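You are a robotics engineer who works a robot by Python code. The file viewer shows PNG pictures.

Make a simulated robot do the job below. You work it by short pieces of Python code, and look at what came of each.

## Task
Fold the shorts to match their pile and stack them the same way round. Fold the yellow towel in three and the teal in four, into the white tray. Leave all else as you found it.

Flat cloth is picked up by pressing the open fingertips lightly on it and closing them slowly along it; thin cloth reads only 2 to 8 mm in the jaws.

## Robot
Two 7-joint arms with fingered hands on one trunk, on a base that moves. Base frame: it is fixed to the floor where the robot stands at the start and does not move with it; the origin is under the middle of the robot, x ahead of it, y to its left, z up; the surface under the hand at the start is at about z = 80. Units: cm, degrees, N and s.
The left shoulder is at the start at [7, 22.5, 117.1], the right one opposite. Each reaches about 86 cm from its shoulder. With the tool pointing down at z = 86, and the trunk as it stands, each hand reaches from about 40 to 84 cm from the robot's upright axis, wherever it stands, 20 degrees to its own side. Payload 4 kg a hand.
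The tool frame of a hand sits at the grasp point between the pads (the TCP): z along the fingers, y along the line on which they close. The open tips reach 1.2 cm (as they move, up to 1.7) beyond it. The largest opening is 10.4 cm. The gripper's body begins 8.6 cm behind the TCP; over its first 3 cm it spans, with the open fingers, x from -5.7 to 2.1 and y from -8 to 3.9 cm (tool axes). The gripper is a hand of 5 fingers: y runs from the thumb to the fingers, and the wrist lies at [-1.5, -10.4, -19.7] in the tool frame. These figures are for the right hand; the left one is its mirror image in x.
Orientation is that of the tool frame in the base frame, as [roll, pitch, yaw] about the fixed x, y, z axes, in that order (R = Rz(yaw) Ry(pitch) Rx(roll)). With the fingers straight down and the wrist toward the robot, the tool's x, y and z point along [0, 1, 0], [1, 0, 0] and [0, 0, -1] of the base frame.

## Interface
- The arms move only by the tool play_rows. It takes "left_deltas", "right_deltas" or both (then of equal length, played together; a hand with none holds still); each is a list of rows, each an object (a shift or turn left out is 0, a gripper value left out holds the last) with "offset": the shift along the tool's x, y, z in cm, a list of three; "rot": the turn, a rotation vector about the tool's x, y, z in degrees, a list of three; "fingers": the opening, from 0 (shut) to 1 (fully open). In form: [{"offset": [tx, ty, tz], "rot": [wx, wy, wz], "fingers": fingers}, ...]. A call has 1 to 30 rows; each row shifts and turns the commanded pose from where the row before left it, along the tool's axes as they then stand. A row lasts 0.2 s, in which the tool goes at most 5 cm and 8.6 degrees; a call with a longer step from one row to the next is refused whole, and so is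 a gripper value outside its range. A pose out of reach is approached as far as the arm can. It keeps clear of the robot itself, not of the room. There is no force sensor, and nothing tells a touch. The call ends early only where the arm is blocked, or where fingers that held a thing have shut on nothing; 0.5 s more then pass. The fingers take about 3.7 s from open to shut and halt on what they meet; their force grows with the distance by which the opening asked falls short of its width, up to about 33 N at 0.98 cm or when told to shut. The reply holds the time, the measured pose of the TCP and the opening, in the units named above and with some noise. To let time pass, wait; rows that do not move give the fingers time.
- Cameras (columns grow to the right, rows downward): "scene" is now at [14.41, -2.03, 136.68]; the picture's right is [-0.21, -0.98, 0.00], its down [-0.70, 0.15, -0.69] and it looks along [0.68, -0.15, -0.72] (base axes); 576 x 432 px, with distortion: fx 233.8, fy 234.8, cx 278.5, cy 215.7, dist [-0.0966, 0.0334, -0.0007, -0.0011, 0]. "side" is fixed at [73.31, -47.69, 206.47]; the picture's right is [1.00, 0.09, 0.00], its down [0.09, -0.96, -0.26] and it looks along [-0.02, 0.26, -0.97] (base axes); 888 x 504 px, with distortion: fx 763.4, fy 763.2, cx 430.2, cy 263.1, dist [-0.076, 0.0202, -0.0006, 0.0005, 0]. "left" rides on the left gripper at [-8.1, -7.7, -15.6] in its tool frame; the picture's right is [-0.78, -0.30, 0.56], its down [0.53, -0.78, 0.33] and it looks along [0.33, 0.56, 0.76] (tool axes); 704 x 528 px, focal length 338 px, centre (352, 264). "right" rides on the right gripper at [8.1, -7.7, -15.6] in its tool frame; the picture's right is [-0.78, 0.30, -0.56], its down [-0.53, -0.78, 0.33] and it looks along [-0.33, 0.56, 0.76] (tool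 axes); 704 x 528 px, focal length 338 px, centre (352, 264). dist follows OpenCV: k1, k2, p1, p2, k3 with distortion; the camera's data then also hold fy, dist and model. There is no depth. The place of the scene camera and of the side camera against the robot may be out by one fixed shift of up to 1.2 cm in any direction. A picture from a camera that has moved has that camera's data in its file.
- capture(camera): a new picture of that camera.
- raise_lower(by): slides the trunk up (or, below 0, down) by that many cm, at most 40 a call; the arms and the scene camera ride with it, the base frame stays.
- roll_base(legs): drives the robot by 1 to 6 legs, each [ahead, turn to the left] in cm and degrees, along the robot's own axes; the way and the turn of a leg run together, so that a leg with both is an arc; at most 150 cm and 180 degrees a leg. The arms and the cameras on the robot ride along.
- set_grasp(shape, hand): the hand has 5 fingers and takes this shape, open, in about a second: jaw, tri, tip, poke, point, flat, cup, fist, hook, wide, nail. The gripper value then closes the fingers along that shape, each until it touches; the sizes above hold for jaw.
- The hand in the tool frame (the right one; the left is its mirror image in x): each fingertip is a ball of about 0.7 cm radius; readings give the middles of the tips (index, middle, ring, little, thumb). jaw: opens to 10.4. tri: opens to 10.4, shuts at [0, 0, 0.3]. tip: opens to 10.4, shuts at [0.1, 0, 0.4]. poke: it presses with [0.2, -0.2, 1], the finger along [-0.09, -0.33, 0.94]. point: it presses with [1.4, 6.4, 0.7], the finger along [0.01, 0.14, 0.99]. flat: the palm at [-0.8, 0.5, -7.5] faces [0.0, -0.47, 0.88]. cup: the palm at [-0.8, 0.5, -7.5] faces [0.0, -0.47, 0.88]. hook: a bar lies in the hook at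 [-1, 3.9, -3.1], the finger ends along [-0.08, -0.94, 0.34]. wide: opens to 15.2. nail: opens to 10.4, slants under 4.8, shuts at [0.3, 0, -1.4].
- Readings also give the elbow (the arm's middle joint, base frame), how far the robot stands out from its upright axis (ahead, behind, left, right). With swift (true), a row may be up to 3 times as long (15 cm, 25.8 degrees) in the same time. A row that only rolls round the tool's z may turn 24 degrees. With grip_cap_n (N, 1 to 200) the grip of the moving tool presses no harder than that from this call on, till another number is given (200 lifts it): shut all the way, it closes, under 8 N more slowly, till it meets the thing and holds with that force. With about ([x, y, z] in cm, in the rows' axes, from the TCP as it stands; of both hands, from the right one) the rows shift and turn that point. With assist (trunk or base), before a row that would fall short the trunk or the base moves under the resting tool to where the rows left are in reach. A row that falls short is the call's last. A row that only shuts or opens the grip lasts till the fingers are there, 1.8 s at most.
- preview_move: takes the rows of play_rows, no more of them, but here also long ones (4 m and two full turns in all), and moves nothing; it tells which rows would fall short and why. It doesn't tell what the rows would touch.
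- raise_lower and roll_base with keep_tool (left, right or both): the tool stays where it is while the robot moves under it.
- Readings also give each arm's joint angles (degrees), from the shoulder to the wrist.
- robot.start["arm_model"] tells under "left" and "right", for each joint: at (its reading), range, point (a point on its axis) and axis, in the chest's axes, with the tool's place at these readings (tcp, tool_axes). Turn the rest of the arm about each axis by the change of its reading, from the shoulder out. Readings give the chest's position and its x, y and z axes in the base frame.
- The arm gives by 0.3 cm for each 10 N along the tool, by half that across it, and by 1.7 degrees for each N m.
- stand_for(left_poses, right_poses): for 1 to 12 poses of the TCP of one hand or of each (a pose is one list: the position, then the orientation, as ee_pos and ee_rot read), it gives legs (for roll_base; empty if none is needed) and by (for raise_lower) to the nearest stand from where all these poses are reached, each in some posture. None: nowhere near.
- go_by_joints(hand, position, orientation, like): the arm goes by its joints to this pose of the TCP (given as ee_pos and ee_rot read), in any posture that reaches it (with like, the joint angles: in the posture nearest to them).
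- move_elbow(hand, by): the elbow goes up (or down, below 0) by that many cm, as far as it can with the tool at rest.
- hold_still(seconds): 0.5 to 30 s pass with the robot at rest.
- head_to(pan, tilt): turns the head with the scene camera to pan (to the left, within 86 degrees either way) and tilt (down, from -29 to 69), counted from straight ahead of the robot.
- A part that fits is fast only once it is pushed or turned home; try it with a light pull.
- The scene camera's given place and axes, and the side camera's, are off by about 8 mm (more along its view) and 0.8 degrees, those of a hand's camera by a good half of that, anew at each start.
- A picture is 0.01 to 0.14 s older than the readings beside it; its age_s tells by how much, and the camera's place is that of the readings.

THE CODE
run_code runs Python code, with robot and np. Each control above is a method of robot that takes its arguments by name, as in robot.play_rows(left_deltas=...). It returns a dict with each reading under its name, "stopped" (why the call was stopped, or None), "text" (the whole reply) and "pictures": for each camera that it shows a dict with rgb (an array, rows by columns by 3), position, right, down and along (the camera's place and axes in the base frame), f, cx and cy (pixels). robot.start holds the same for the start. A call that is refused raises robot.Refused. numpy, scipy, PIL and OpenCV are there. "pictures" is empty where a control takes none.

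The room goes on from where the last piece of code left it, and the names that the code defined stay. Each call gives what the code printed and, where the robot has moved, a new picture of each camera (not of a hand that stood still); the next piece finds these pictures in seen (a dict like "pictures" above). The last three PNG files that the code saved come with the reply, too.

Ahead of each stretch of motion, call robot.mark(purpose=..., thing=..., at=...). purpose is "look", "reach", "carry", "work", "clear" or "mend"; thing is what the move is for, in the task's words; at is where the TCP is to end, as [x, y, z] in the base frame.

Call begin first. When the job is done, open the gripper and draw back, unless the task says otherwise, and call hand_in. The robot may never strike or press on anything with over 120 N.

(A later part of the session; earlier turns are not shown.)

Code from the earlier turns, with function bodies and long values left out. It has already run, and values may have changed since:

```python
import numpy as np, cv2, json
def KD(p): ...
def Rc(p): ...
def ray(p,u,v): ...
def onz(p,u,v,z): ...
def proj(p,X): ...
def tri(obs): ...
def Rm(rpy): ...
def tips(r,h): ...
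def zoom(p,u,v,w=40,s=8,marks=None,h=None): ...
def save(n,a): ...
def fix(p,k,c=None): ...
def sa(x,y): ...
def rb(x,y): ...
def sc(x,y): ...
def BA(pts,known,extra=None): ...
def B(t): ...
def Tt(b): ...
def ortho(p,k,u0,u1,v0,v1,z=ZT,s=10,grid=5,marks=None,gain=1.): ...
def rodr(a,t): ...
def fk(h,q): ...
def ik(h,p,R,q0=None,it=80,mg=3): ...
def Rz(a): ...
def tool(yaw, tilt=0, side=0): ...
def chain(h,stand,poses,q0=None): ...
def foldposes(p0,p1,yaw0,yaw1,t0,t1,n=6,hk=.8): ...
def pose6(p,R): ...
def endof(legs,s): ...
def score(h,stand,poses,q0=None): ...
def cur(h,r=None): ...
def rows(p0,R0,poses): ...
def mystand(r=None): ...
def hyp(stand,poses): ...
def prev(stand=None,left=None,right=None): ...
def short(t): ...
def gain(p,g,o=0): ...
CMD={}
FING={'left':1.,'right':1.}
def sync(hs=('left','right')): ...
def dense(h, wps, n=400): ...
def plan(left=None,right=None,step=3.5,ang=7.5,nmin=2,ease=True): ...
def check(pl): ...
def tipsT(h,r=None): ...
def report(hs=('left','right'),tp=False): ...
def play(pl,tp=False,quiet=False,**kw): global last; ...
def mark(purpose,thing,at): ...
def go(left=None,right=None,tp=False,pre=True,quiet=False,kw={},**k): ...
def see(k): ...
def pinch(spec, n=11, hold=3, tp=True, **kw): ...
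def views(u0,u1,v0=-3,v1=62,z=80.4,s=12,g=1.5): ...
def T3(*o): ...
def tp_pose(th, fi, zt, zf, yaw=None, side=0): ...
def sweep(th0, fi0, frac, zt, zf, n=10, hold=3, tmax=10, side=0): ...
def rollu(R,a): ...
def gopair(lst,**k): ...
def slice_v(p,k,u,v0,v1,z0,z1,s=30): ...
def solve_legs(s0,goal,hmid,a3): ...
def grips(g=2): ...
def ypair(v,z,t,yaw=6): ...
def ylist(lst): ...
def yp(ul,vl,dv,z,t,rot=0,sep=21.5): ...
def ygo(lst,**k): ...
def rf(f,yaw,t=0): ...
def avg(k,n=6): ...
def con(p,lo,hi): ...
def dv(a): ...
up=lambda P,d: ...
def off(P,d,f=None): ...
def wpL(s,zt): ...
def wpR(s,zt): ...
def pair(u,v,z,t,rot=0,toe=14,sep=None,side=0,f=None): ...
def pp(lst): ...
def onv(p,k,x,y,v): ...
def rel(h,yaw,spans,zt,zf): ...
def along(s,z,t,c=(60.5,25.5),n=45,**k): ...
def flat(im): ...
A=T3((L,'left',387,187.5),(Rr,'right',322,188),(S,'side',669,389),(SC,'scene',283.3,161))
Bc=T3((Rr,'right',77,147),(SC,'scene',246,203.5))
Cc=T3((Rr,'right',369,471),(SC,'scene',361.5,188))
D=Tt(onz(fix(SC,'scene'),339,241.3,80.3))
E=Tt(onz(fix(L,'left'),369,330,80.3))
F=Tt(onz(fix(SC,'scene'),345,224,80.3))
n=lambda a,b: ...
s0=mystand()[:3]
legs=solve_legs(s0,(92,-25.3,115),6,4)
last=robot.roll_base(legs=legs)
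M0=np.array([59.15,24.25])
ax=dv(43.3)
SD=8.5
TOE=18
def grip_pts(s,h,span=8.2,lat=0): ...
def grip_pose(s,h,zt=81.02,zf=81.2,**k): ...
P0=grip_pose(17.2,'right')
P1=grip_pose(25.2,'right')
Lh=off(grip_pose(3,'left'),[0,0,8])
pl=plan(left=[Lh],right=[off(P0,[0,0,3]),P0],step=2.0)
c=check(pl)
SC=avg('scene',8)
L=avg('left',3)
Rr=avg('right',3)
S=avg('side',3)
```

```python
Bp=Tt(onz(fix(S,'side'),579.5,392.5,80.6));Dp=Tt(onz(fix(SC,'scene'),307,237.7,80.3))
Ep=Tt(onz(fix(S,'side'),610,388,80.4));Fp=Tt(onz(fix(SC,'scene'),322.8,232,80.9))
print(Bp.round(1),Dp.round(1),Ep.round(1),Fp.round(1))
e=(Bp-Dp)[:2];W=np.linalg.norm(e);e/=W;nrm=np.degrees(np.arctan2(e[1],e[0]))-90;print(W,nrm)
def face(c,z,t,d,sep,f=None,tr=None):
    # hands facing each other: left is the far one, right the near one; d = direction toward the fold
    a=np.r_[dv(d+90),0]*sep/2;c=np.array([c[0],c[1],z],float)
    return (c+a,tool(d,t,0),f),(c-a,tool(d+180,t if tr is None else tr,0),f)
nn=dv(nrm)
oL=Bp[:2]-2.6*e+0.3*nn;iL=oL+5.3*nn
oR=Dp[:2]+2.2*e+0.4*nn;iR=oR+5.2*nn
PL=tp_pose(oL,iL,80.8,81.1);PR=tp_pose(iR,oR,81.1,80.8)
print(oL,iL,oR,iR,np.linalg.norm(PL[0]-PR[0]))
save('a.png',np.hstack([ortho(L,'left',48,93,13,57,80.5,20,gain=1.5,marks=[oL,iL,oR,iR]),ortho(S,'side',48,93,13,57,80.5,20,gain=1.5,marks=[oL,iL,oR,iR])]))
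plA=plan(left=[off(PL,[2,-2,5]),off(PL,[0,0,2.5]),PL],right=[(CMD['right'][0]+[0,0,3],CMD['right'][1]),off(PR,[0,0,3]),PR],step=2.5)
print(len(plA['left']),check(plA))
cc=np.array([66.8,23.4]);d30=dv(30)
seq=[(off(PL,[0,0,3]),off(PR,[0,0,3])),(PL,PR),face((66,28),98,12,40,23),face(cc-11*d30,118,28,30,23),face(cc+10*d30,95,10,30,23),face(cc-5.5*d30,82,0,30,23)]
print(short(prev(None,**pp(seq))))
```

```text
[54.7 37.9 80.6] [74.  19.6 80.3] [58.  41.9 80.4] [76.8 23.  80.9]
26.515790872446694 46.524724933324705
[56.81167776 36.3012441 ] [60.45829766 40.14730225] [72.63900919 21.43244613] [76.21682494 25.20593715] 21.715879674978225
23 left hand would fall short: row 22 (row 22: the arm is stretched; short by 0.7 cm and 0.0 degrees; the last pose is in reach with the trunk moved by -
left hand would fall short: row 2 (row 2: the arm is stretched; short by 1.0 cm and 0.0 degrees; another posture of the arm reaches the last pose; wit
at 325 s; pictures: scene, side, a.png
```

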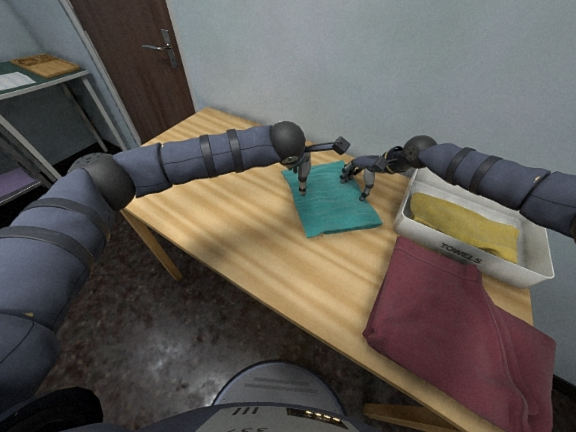

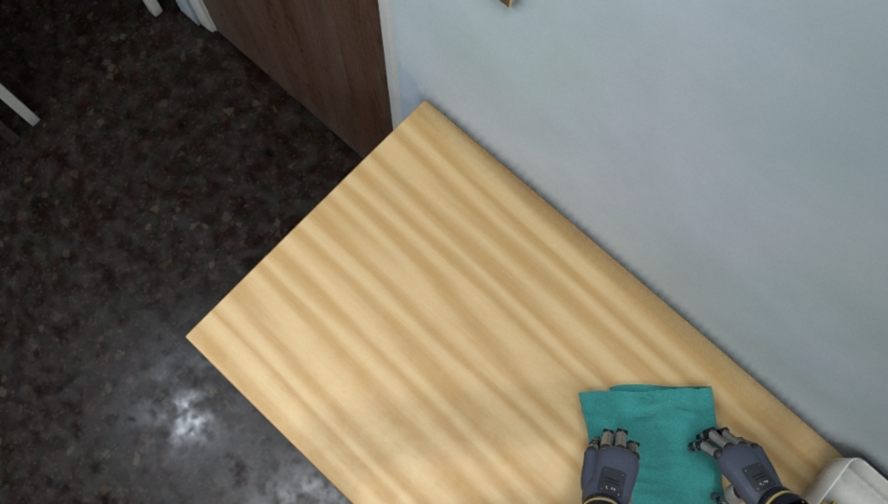

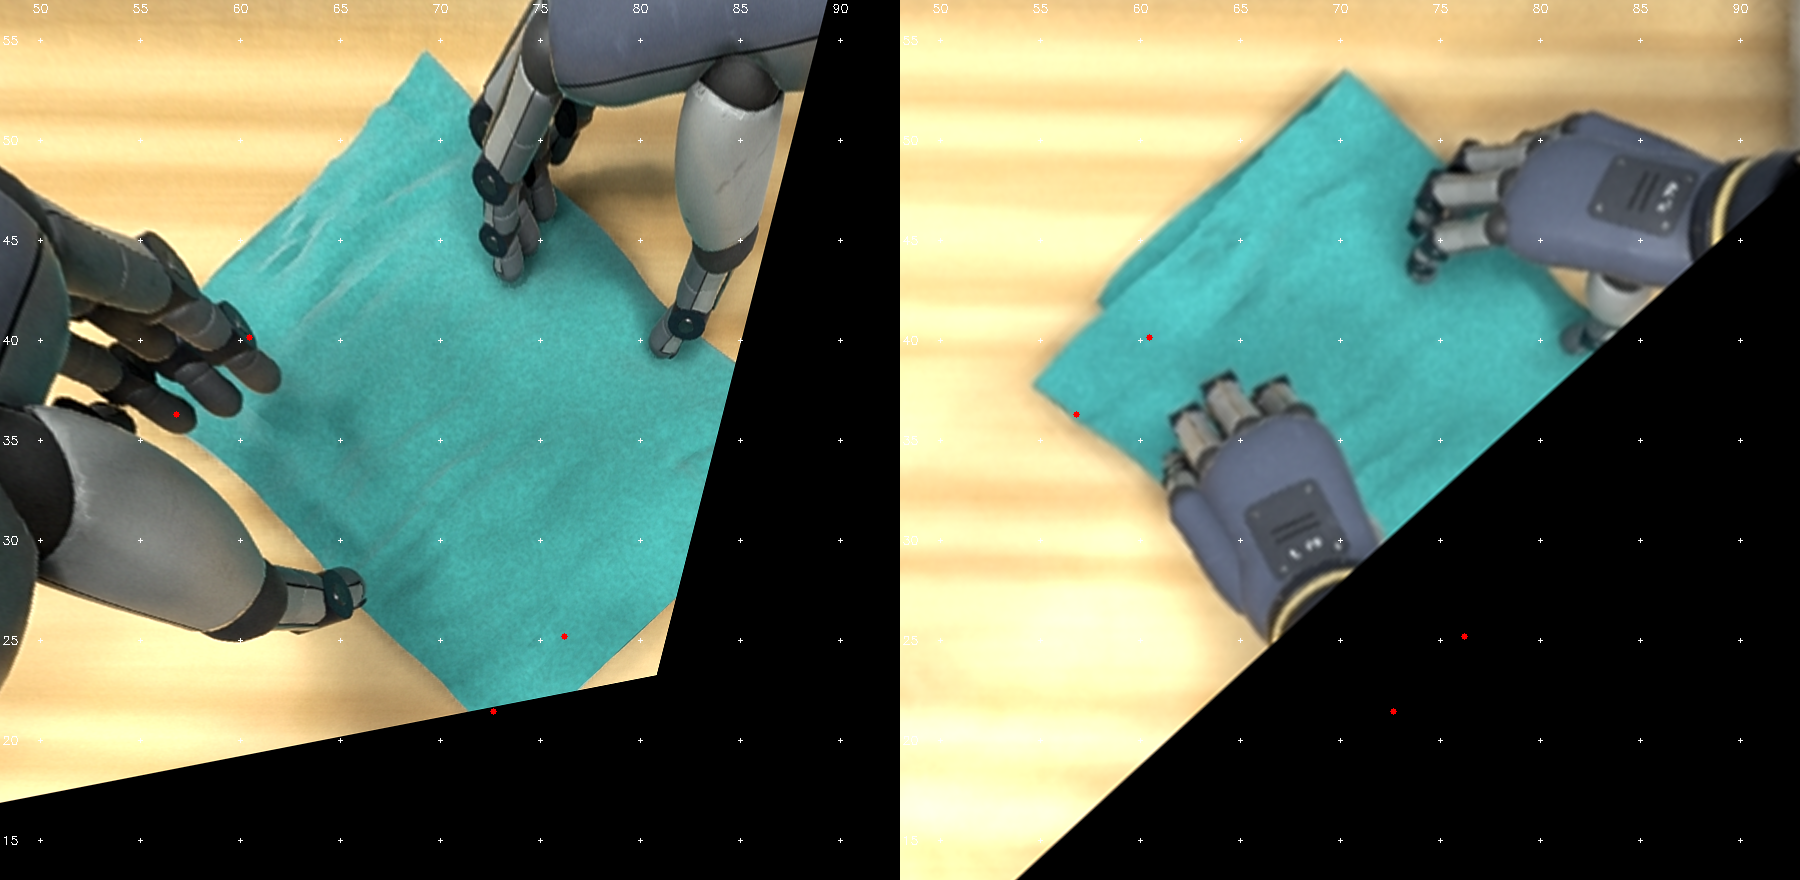

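```python
PL=tp_pose(oL,iL,80.8,81.1);PR=tp_pose(iR,oR,81.1,80.8)
seq=[(off(PL,[0,0,3]),off(PR,[0,0,3])),(PL,PR),face((66,28),98,12,40,22.3),face(cc-11*d30,118,28,30,22.3),face(cc+10*d30,95,10,30,22.3),face(cc-5.5*d30,82,0,30,22.3)]
for h in (108,103,98): print(h,prev((92.6,-25.2,h,112.1),**pp(seq)).split('\n')[0][:500])
print(last['trunk travel left (down, up)'])
```

```text
108 every row is in reach
103 every row is in reach
98 every row is in reach
[-61.6, 32.4]
at 325 s; pictures: scene, side
```

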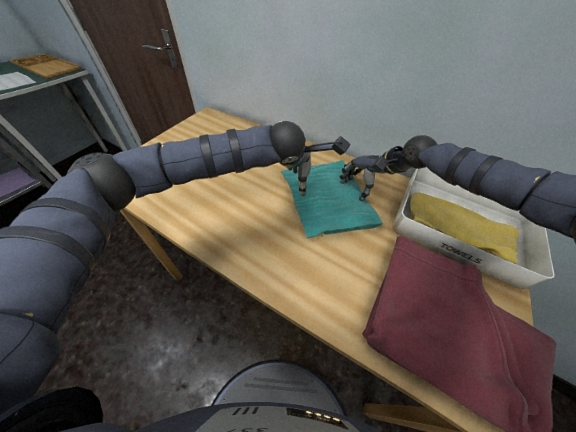

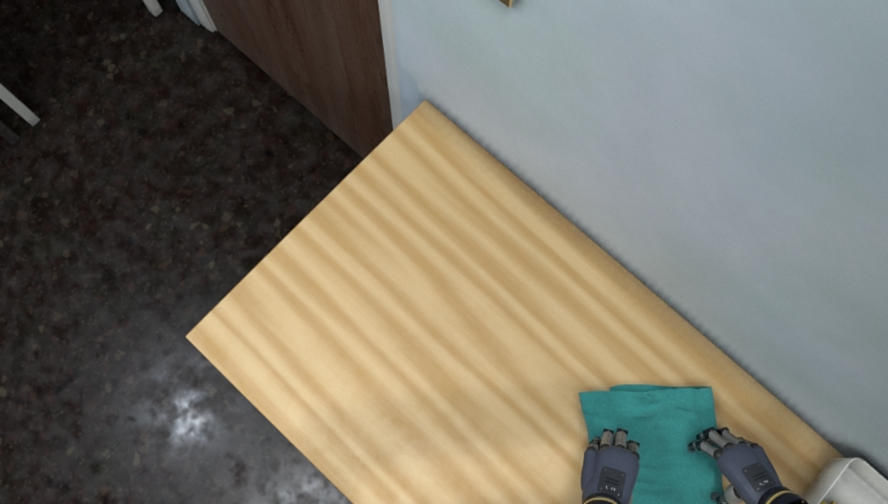

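```python
mark('mend','teal towel',PL[0])
ok=go(left=[off(PL,[3,-4,6]),off(PL,[0,0,4.5])],right=[(CMD['right'][0]+[0,-0.5,3.5],CMD['right'][1]),off(PR,[0,0,4.5])],step=2.5)
if ok:
    last=robot.roll_base(legs=[[0,-14]],keep_tool='both');sync();print(last['stopped'],mystand());report()
    print(last['left_joint angles'],last['right_joint angles'])
L=avg('left',3);Rr=avg('right',3);SC=avg('scene',6)
save('a.png',np.hstack([ortho(L,'left',48,88,12,52,80.5,22,gain=1.5,marks=[oL,iL,oR,iR]),ortho(Rr,'right',48,88,12,52,80.5,22,gain=1.5,marks=[oL,iL,oR,iR])]))
```

```text
left at [58.58 38.16 85.76] err [-0.03 -0.04 -0.05] rot err [-0.2  0.   0.1] open 3.91 elbow [ 56.   0. 107.]
right at [74.41 23.37 85.8 ] err [-0.    0.07 -0.01] rot err [-0.2  0.1 -0.2] open 3.82 elbow [110.  24. 108.]
None (np.float64(92.58595469265423), np.float64(-25.126318066491837), np.float64(103.69930869533697), np.float64(112.21))
left at [58.63 38.22 85.81] err [0. 0. 0.] rot err [0. 0. 0.] open 3.91 elbow [ 47.  -0. 105.]
right at [74.45 23.42 85.82] err [0. 0. 0.] rot err [0. 0. 0.] open 3.82 elbow [109.  19. 108.]
[74.4, 32.6, -72.1, 56.9, 100.4, -57.7, -42.9] [83.1, 9.9, -90.2, 67.2, 116.8, -72.8, -71.2]
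at 333 s; pictures: scene, right, left, side, a.png
```

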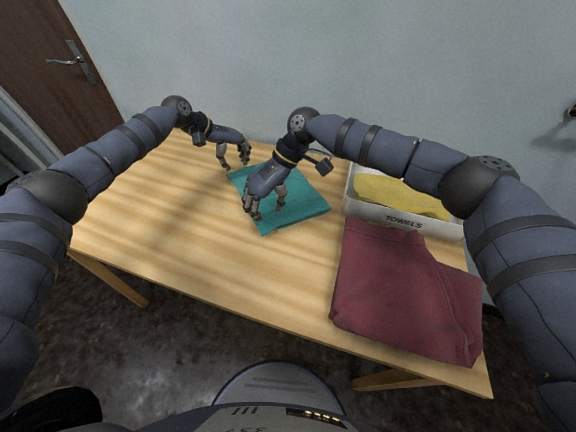

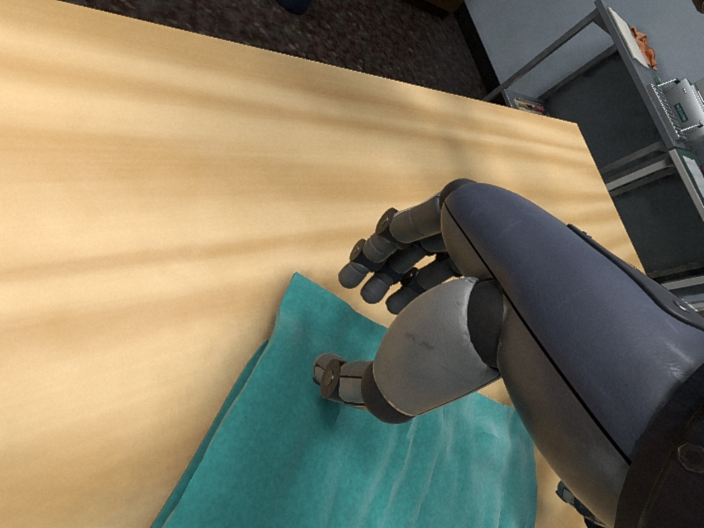

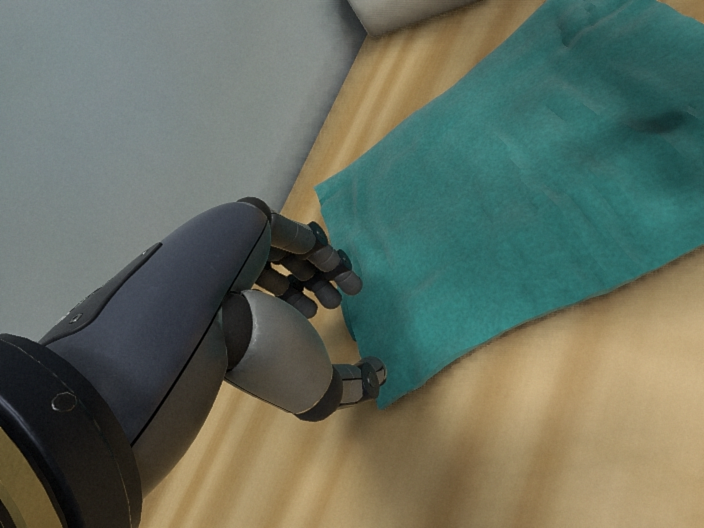

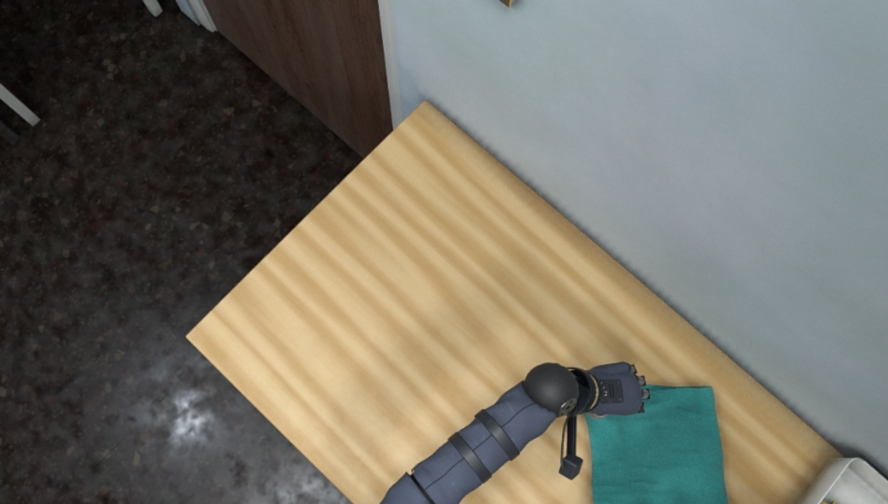

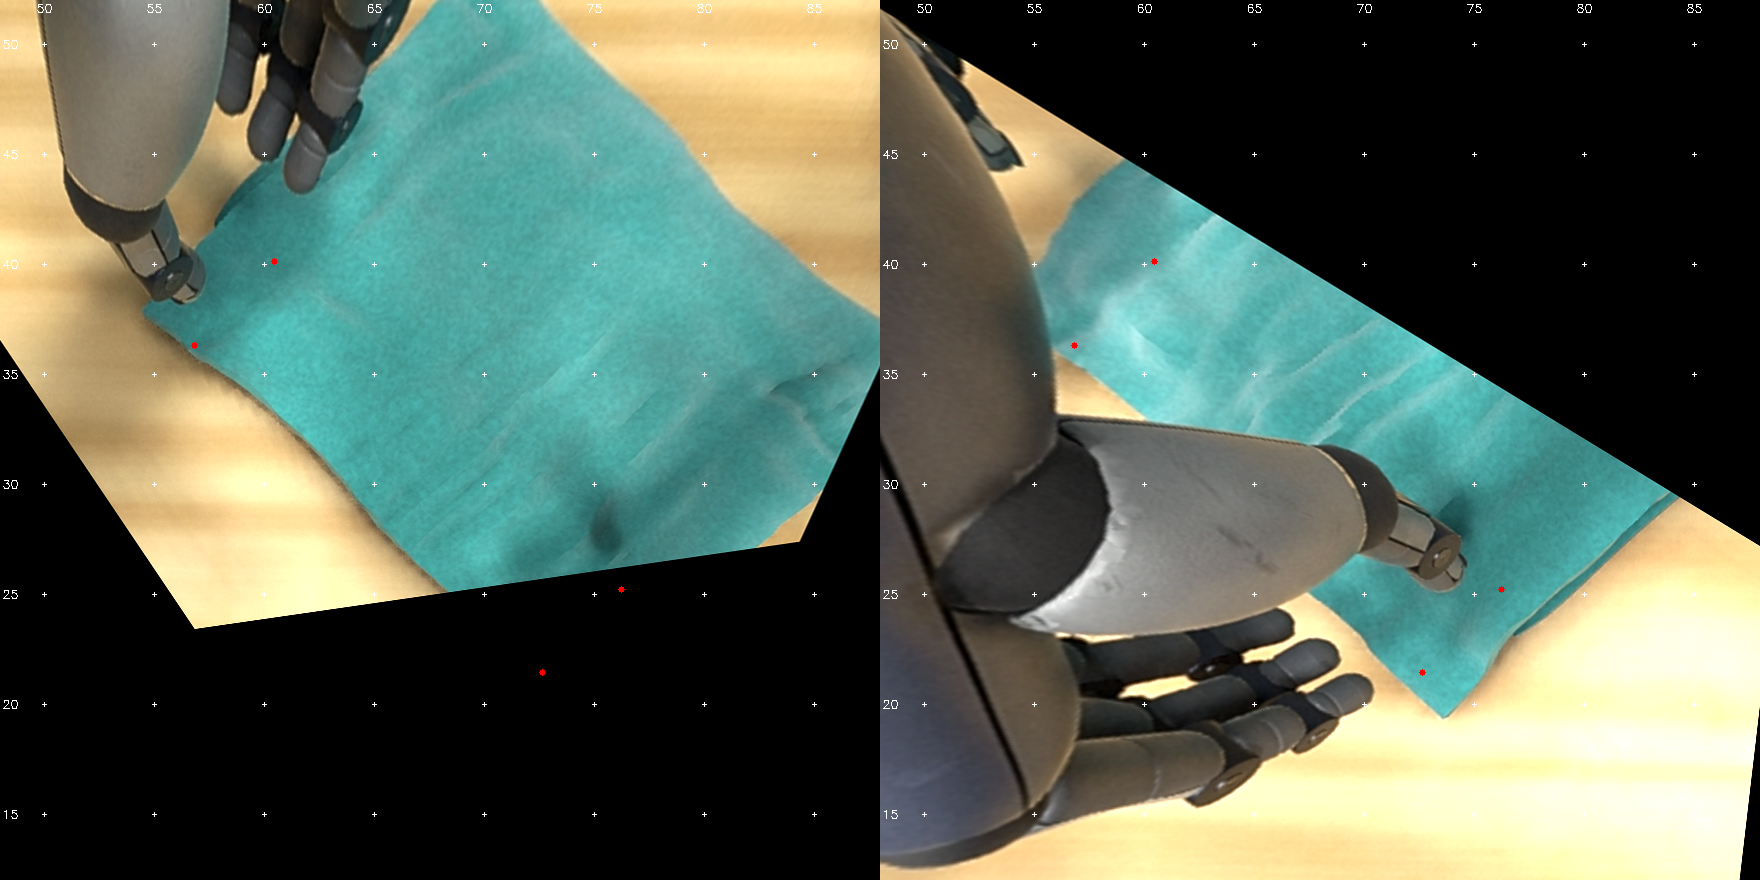

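```python
oR=oR-0.3*nn;iR=iR-0.3*nn
PL=tp_pose(oL,iL,80.8,81.05);PR=tp_pose(iR,oR,81.05,80.8)
mark('mend','teal towel',PL[0])
go(left=[PL],right=[PR],step=1.2,tp=True)
save('a.png',np.hstack([zoom(gain(see('left'),1.7),350,325,80,5),zoom(gain(see('right'),1.5),340,325,80,5)]))
```

```text
left at [58.62 38.15 81.61] err [-0.   -0.06  0.32] rot err [ 0.3 -0.   0.3] open 3.96 elbow [ 48.  -0. 103.]
   tips [[60.84, 39.67, 81.42], [59.65, 40.8, 81.52], [58.36, 42.09, 81.82], [57.4, 43.06, 83.04], [56.82, 36.23, 81.1]] 
   tool [[-0.58, 2.61, 0.37], [1.06, 2.63, 0.27], [2.88, 2.7, -0.02], [4.25, 2.84, -1.22], [0.0, -2.66, 0.33]]
right at [74.19 23.05 81.58] err [-0.02 -0.04  0.29] rot err [ 0.2 -0.   0.1] open 3.86 elbow [108.  19. 106.]
   tips [[72.84, 20.67, 81.05], [71.69, 21.95, 81.07], [70.43, 22.96, 81.52], [69.15, 23.84, 82.68], [76.08, 25.1, 81.32]] 
   tool [[0.65, 2.68, 0.44], [-1.06, 2.54, 0.43], [-2.67, 2.65, -0.02], [-4.21, 2.85, -1.19], [-0.03, -2.78, 0.35]]
at 334 s; pictures: scene, right, left, side, a.png
```

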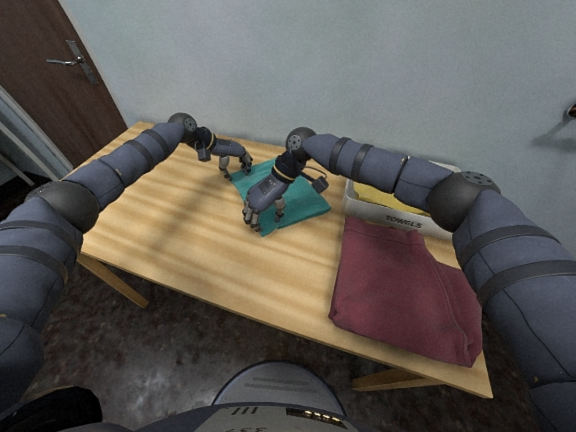

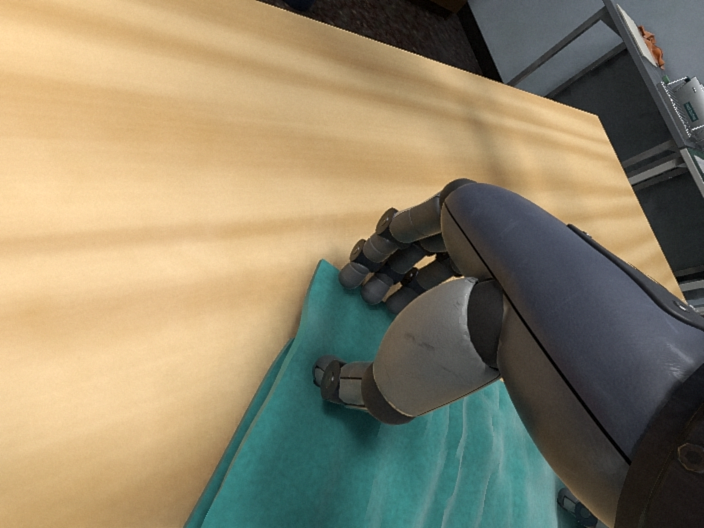

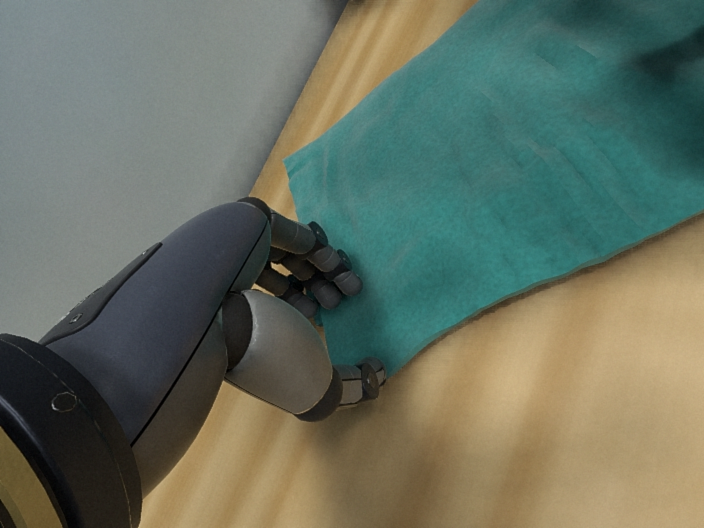

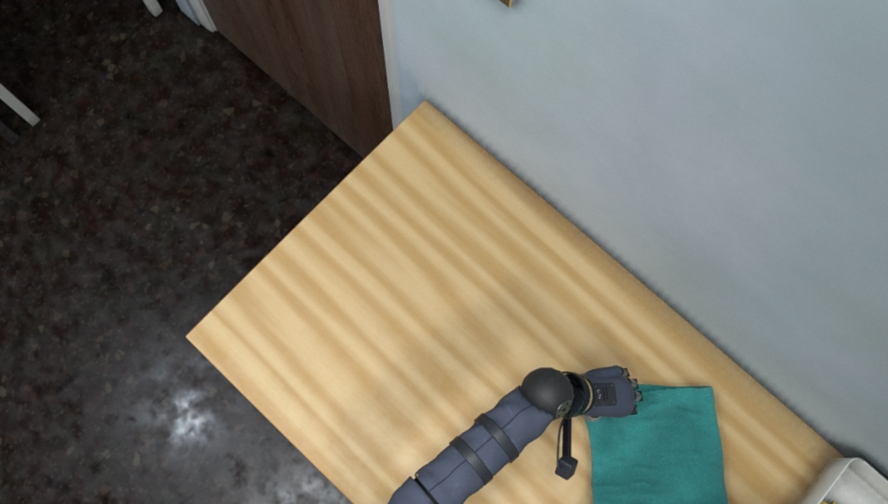

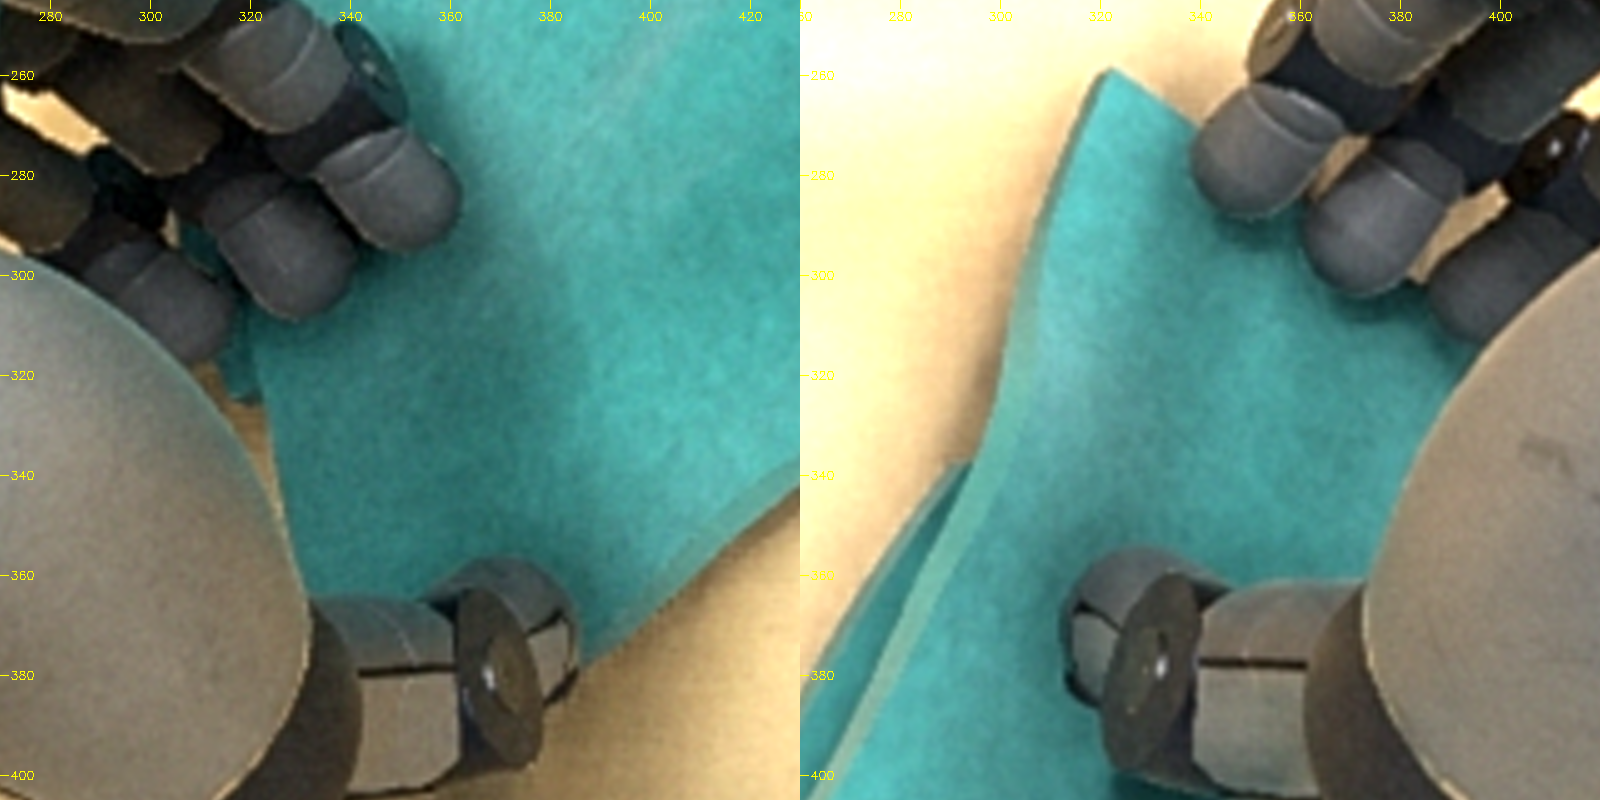

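```python
sl=sweep(oL,iL,0.8,80.8,81.0,n=9,hold=2);sr=sweep(iR,oR,0.2,81.0,80.8,n=9,hold=2)
ease_=(0.15,0.3,0.45,0.7,1.3,2.3,3.5)
mark('mend','teal towel',sl[-1][0])
play({'left':sl+[off(sl[-1],[0,0,d]) for d in ease_],'right':sr+[off(sr[-1],[0,0,d]) for d in ease_]},tp=True,grip_cap_n=14)
save('a.png',np.hstack([zoom(gain(see('left'),1.7),350,325,80,5),zoom(gain(see('right'),1.5),340,325,80,5)]))
```

```text
STOP stopped in row 18 (right hand): the held thing left the tool; the commanded pose is now the measured one time: 338.7
left_ee_pos: [101.1, -36.22, 84.82]
left_ee_rot: [170.1, -0.1, 99.2]
left_opening: 1.13
left_shape: jaw
left_fingertips: [[-0.59, 1.33, 0.4], [1.13, 1.16, 0.26], [2.8, 0.7, 0.12], [4.35, 0.91, -1.17], [-0.15, -0.55, -0.08]]
left_joint angles: [70.5, 32.6, -68.5, 56.6, 102.8, -53.5, -47.2]
left_elbow: [67.0, -60.4, 103.4]
right_ee_pos: [104.33, -57.77, 84.79]
right_ee_rot: [-175.8, -0.1, -80.7]
right_opening: 0.0
right_shape: jaw
right_fingertips: [[0.71, 0.49, 0.46], [-1.16, 0.24, 0.
left at [59.28 39.01 84.82] err [-0.09  0.01  0.08] rot err [0.  0.1 0. ] open 1.13 elbow [ 47.  -1. 103.]
right at [74.93 23.84 84.79] err [-0.04 -0.05  0.03] rot err [-0.  -0.1  0.1] open 0.0 elbow [109.  20. 108.]
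at 339 s; pictures: scene, right, left, side, a.png
```

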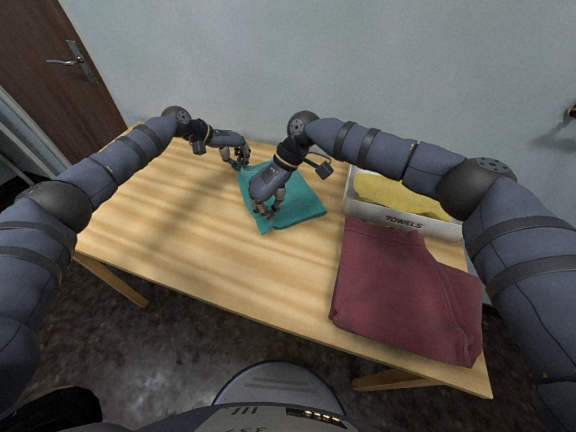

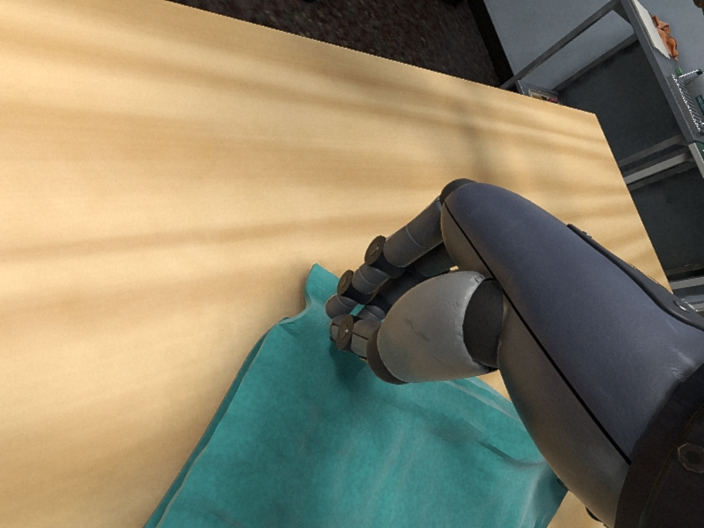

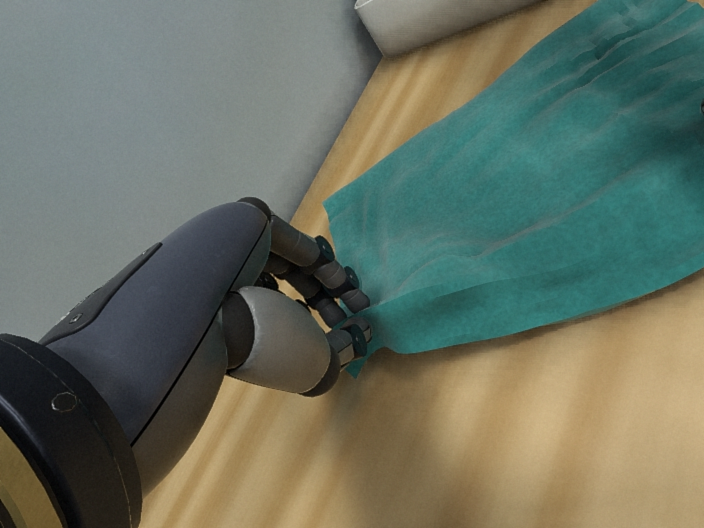

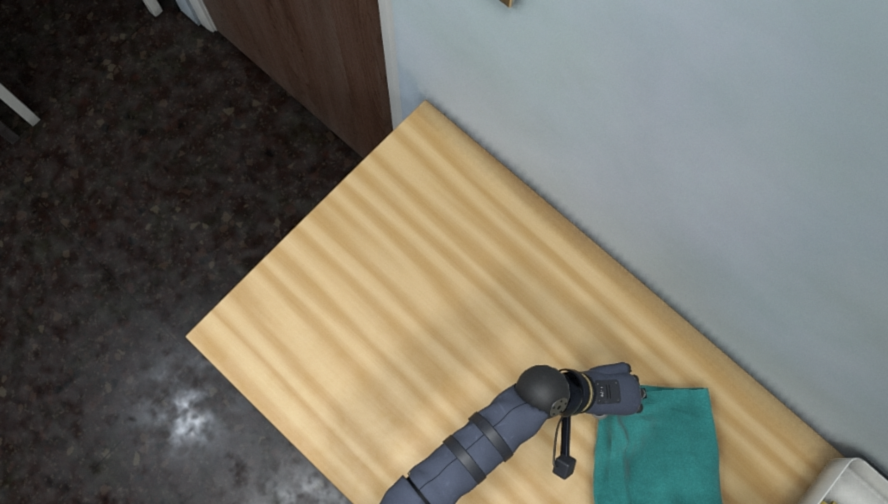

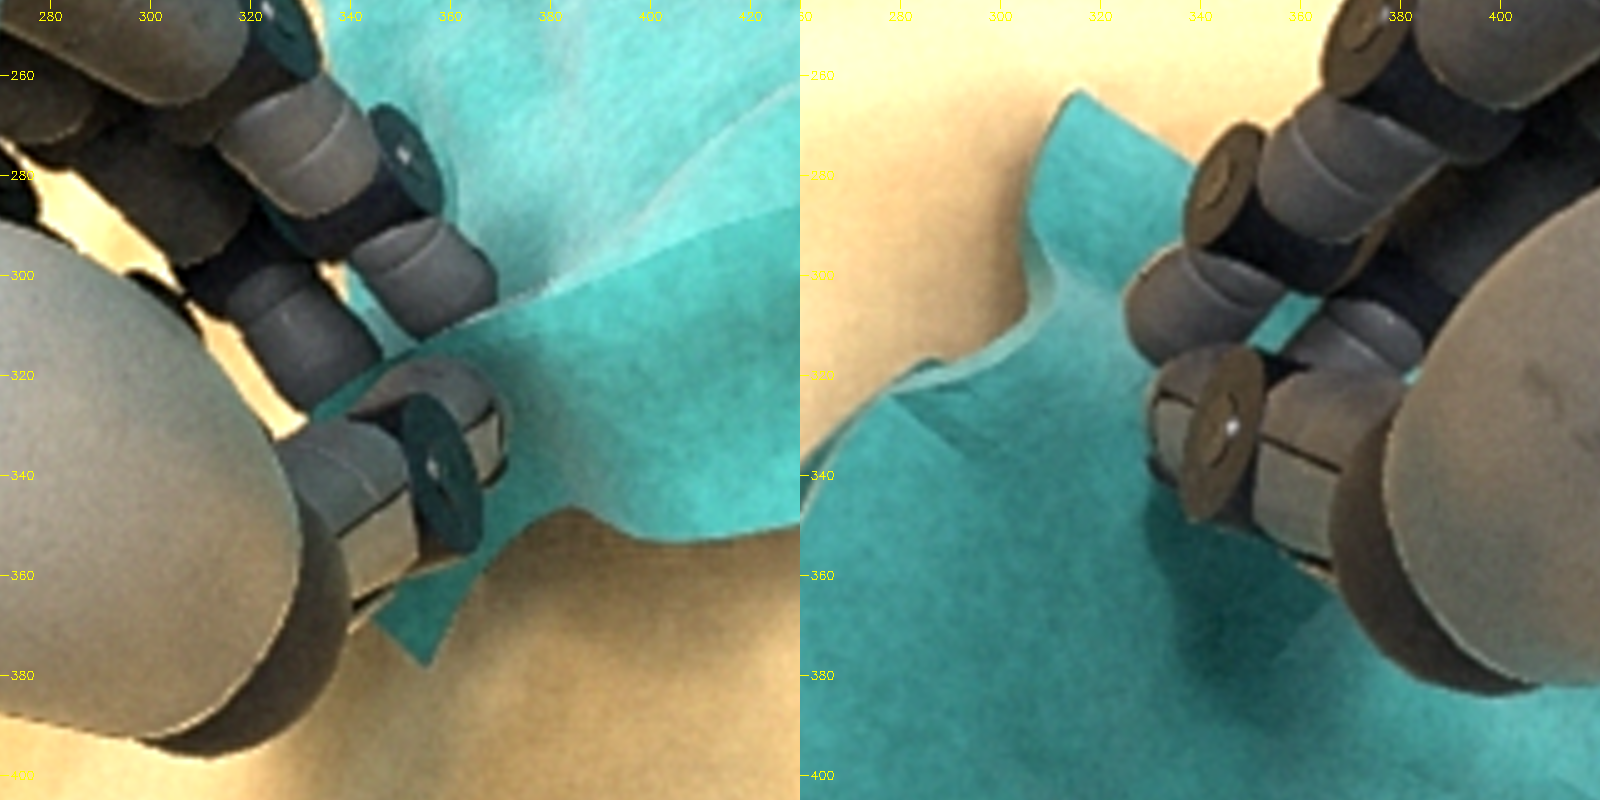

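```python
Rr=avg('right',3);L=avg('left',3);SC=avg('scene',8)
print(Tt(onz(fix(Rr,'right'),315,263,80.4)).round(1),FING,last['left_fingertips'])
save('a.png',np.hstack([ortho(Rr,'right',62,88,12,38,80.5,30,gain=1.4),ortho(SC,'scene',62,88,12,38,80.5,30,gain=1.4)]))
save('b.png',zoom(gain(SC,1.7),275,195,62,9,h=50))
```

```text
[73.2 19.7 80.4] {'left': 0.0, 'right': 0.0} [[-0.59, 1.33, 0.4], [1.13, 1.16, 0.26], [2.8, 0.7, 0.12], [4.35, 0.91, -1.17], [-0.15, -0.55, -0.08]]
at 339 s; pictures: a.png, b.png
```

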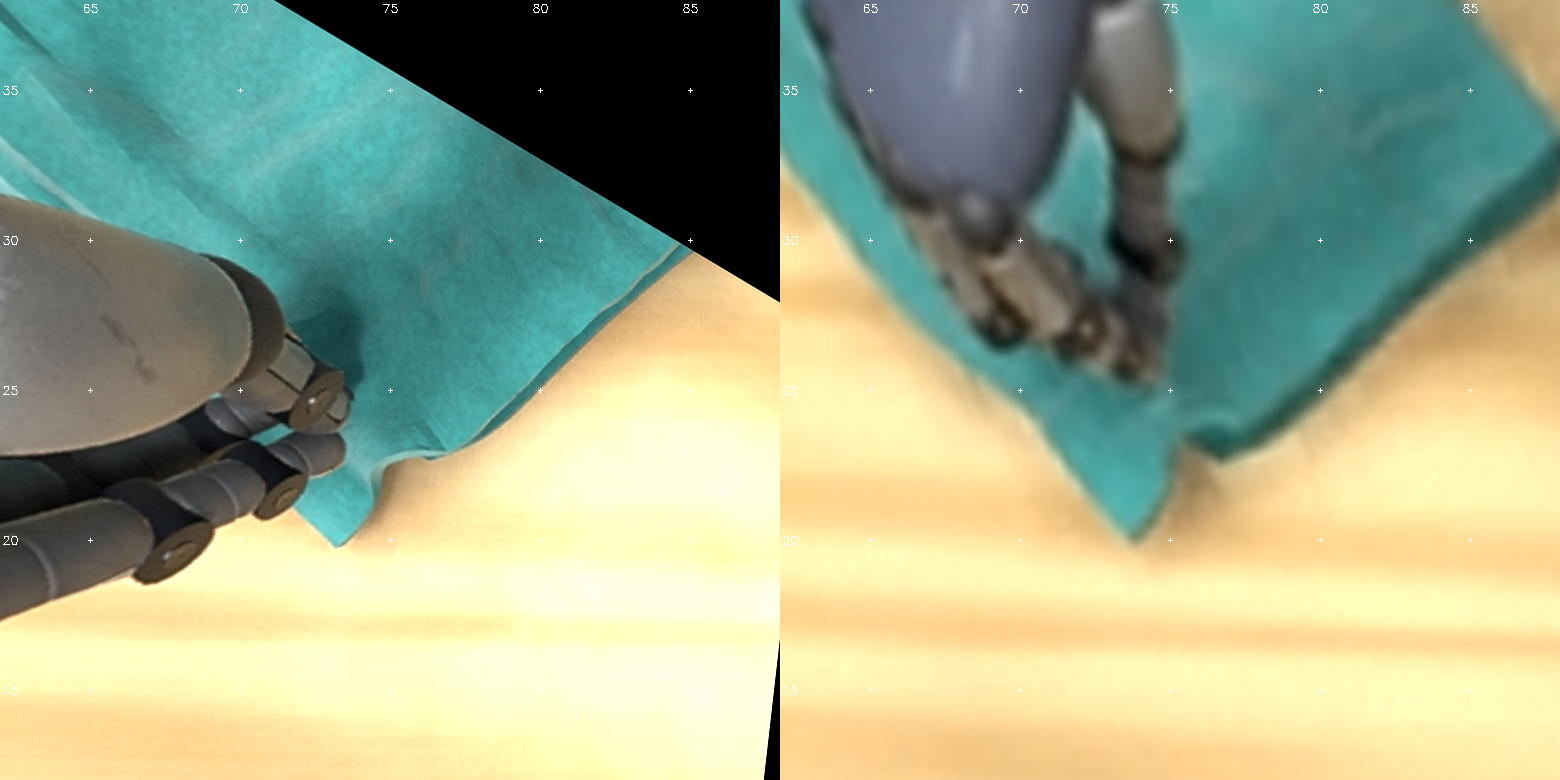

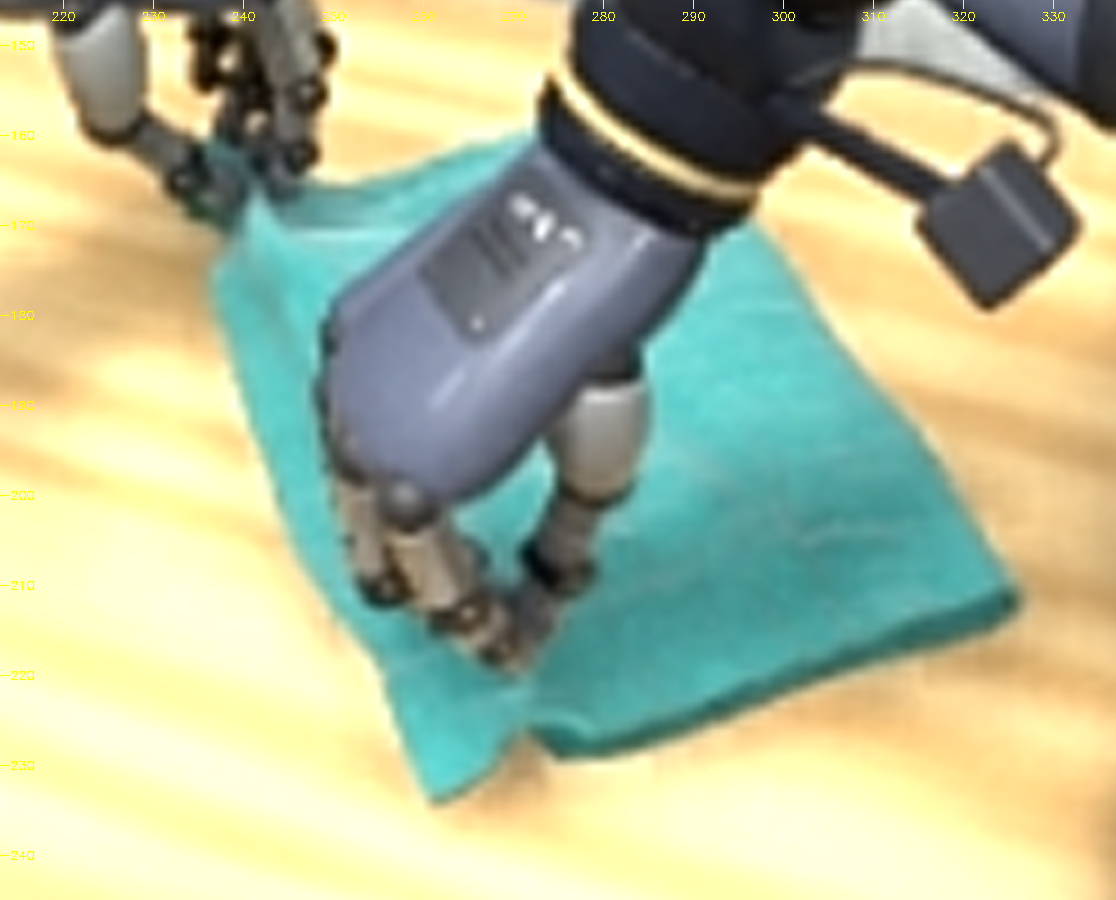

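```python
oR=np.array([72.25,22.05]);iR=oR+5.6*dv(45)
PR=tp_pose(iR,oR,81.05,80.78)
mark('mend','teal towel',PR[0])
ok=go(right=[off(PR,[0,0,2.4]),PR],step=1.4,tp=True)
p0=see('right')
sr=sweep(iR,oR,0.1,81.05,80.82,n=13,hold=4)
if ok: play({'right':sr},tp=True,grip_cap_n=18)
save('a.png',np.hstack([zoom(gain(p0,1.5),340,325,80,5),zoom(gain(see('right'),1.5),340,325,80,5)]))
```

```text
right at [74.18 24.   81.57] err [-0.05 -0.02  0.29] rot err [-0.1 -0.   0.2] open 4.08 elbow [108.  19. 106.]
   tips [[72.65, 21.64, 81.12], [71.46, 22.8, 81.09], [70.19, 23.94, 81.54], [68.98, 24.89, 82.71], [76.2, 26.07, 81.37]] 
   tool [[0.58, 2.76, 0.36], [-1.08, 2.78, 0.39], [-2.78, 2.85, -0.06], [-4.31, 3.0, -1.24], [-0.03, -2.89, 0.29]]
right at [75.24 25.04 81.58] err [-0.12 -0.13  0.28] rot err [ 0.1  0.3 -0.1] open 0.94 elbow [108.  19. 106.]
   tips [[74.88, 23.73, 81.1], [73.62, 24.93, 81.04], [72.84, 26.58, 81.5], [71.63, 27.46, 82.7], [75.86, 25.4, 81.52]] 
   tool [[0.67, 1.22, 0.37], [-1.06, 1.27, 0.43], [-2.79, 0.62, 0.04], [-4.27, 0.76, -1.17], [0.18, -0.69, 0.12]]
at 346 s; pictures: scene, right, side, a.png
```

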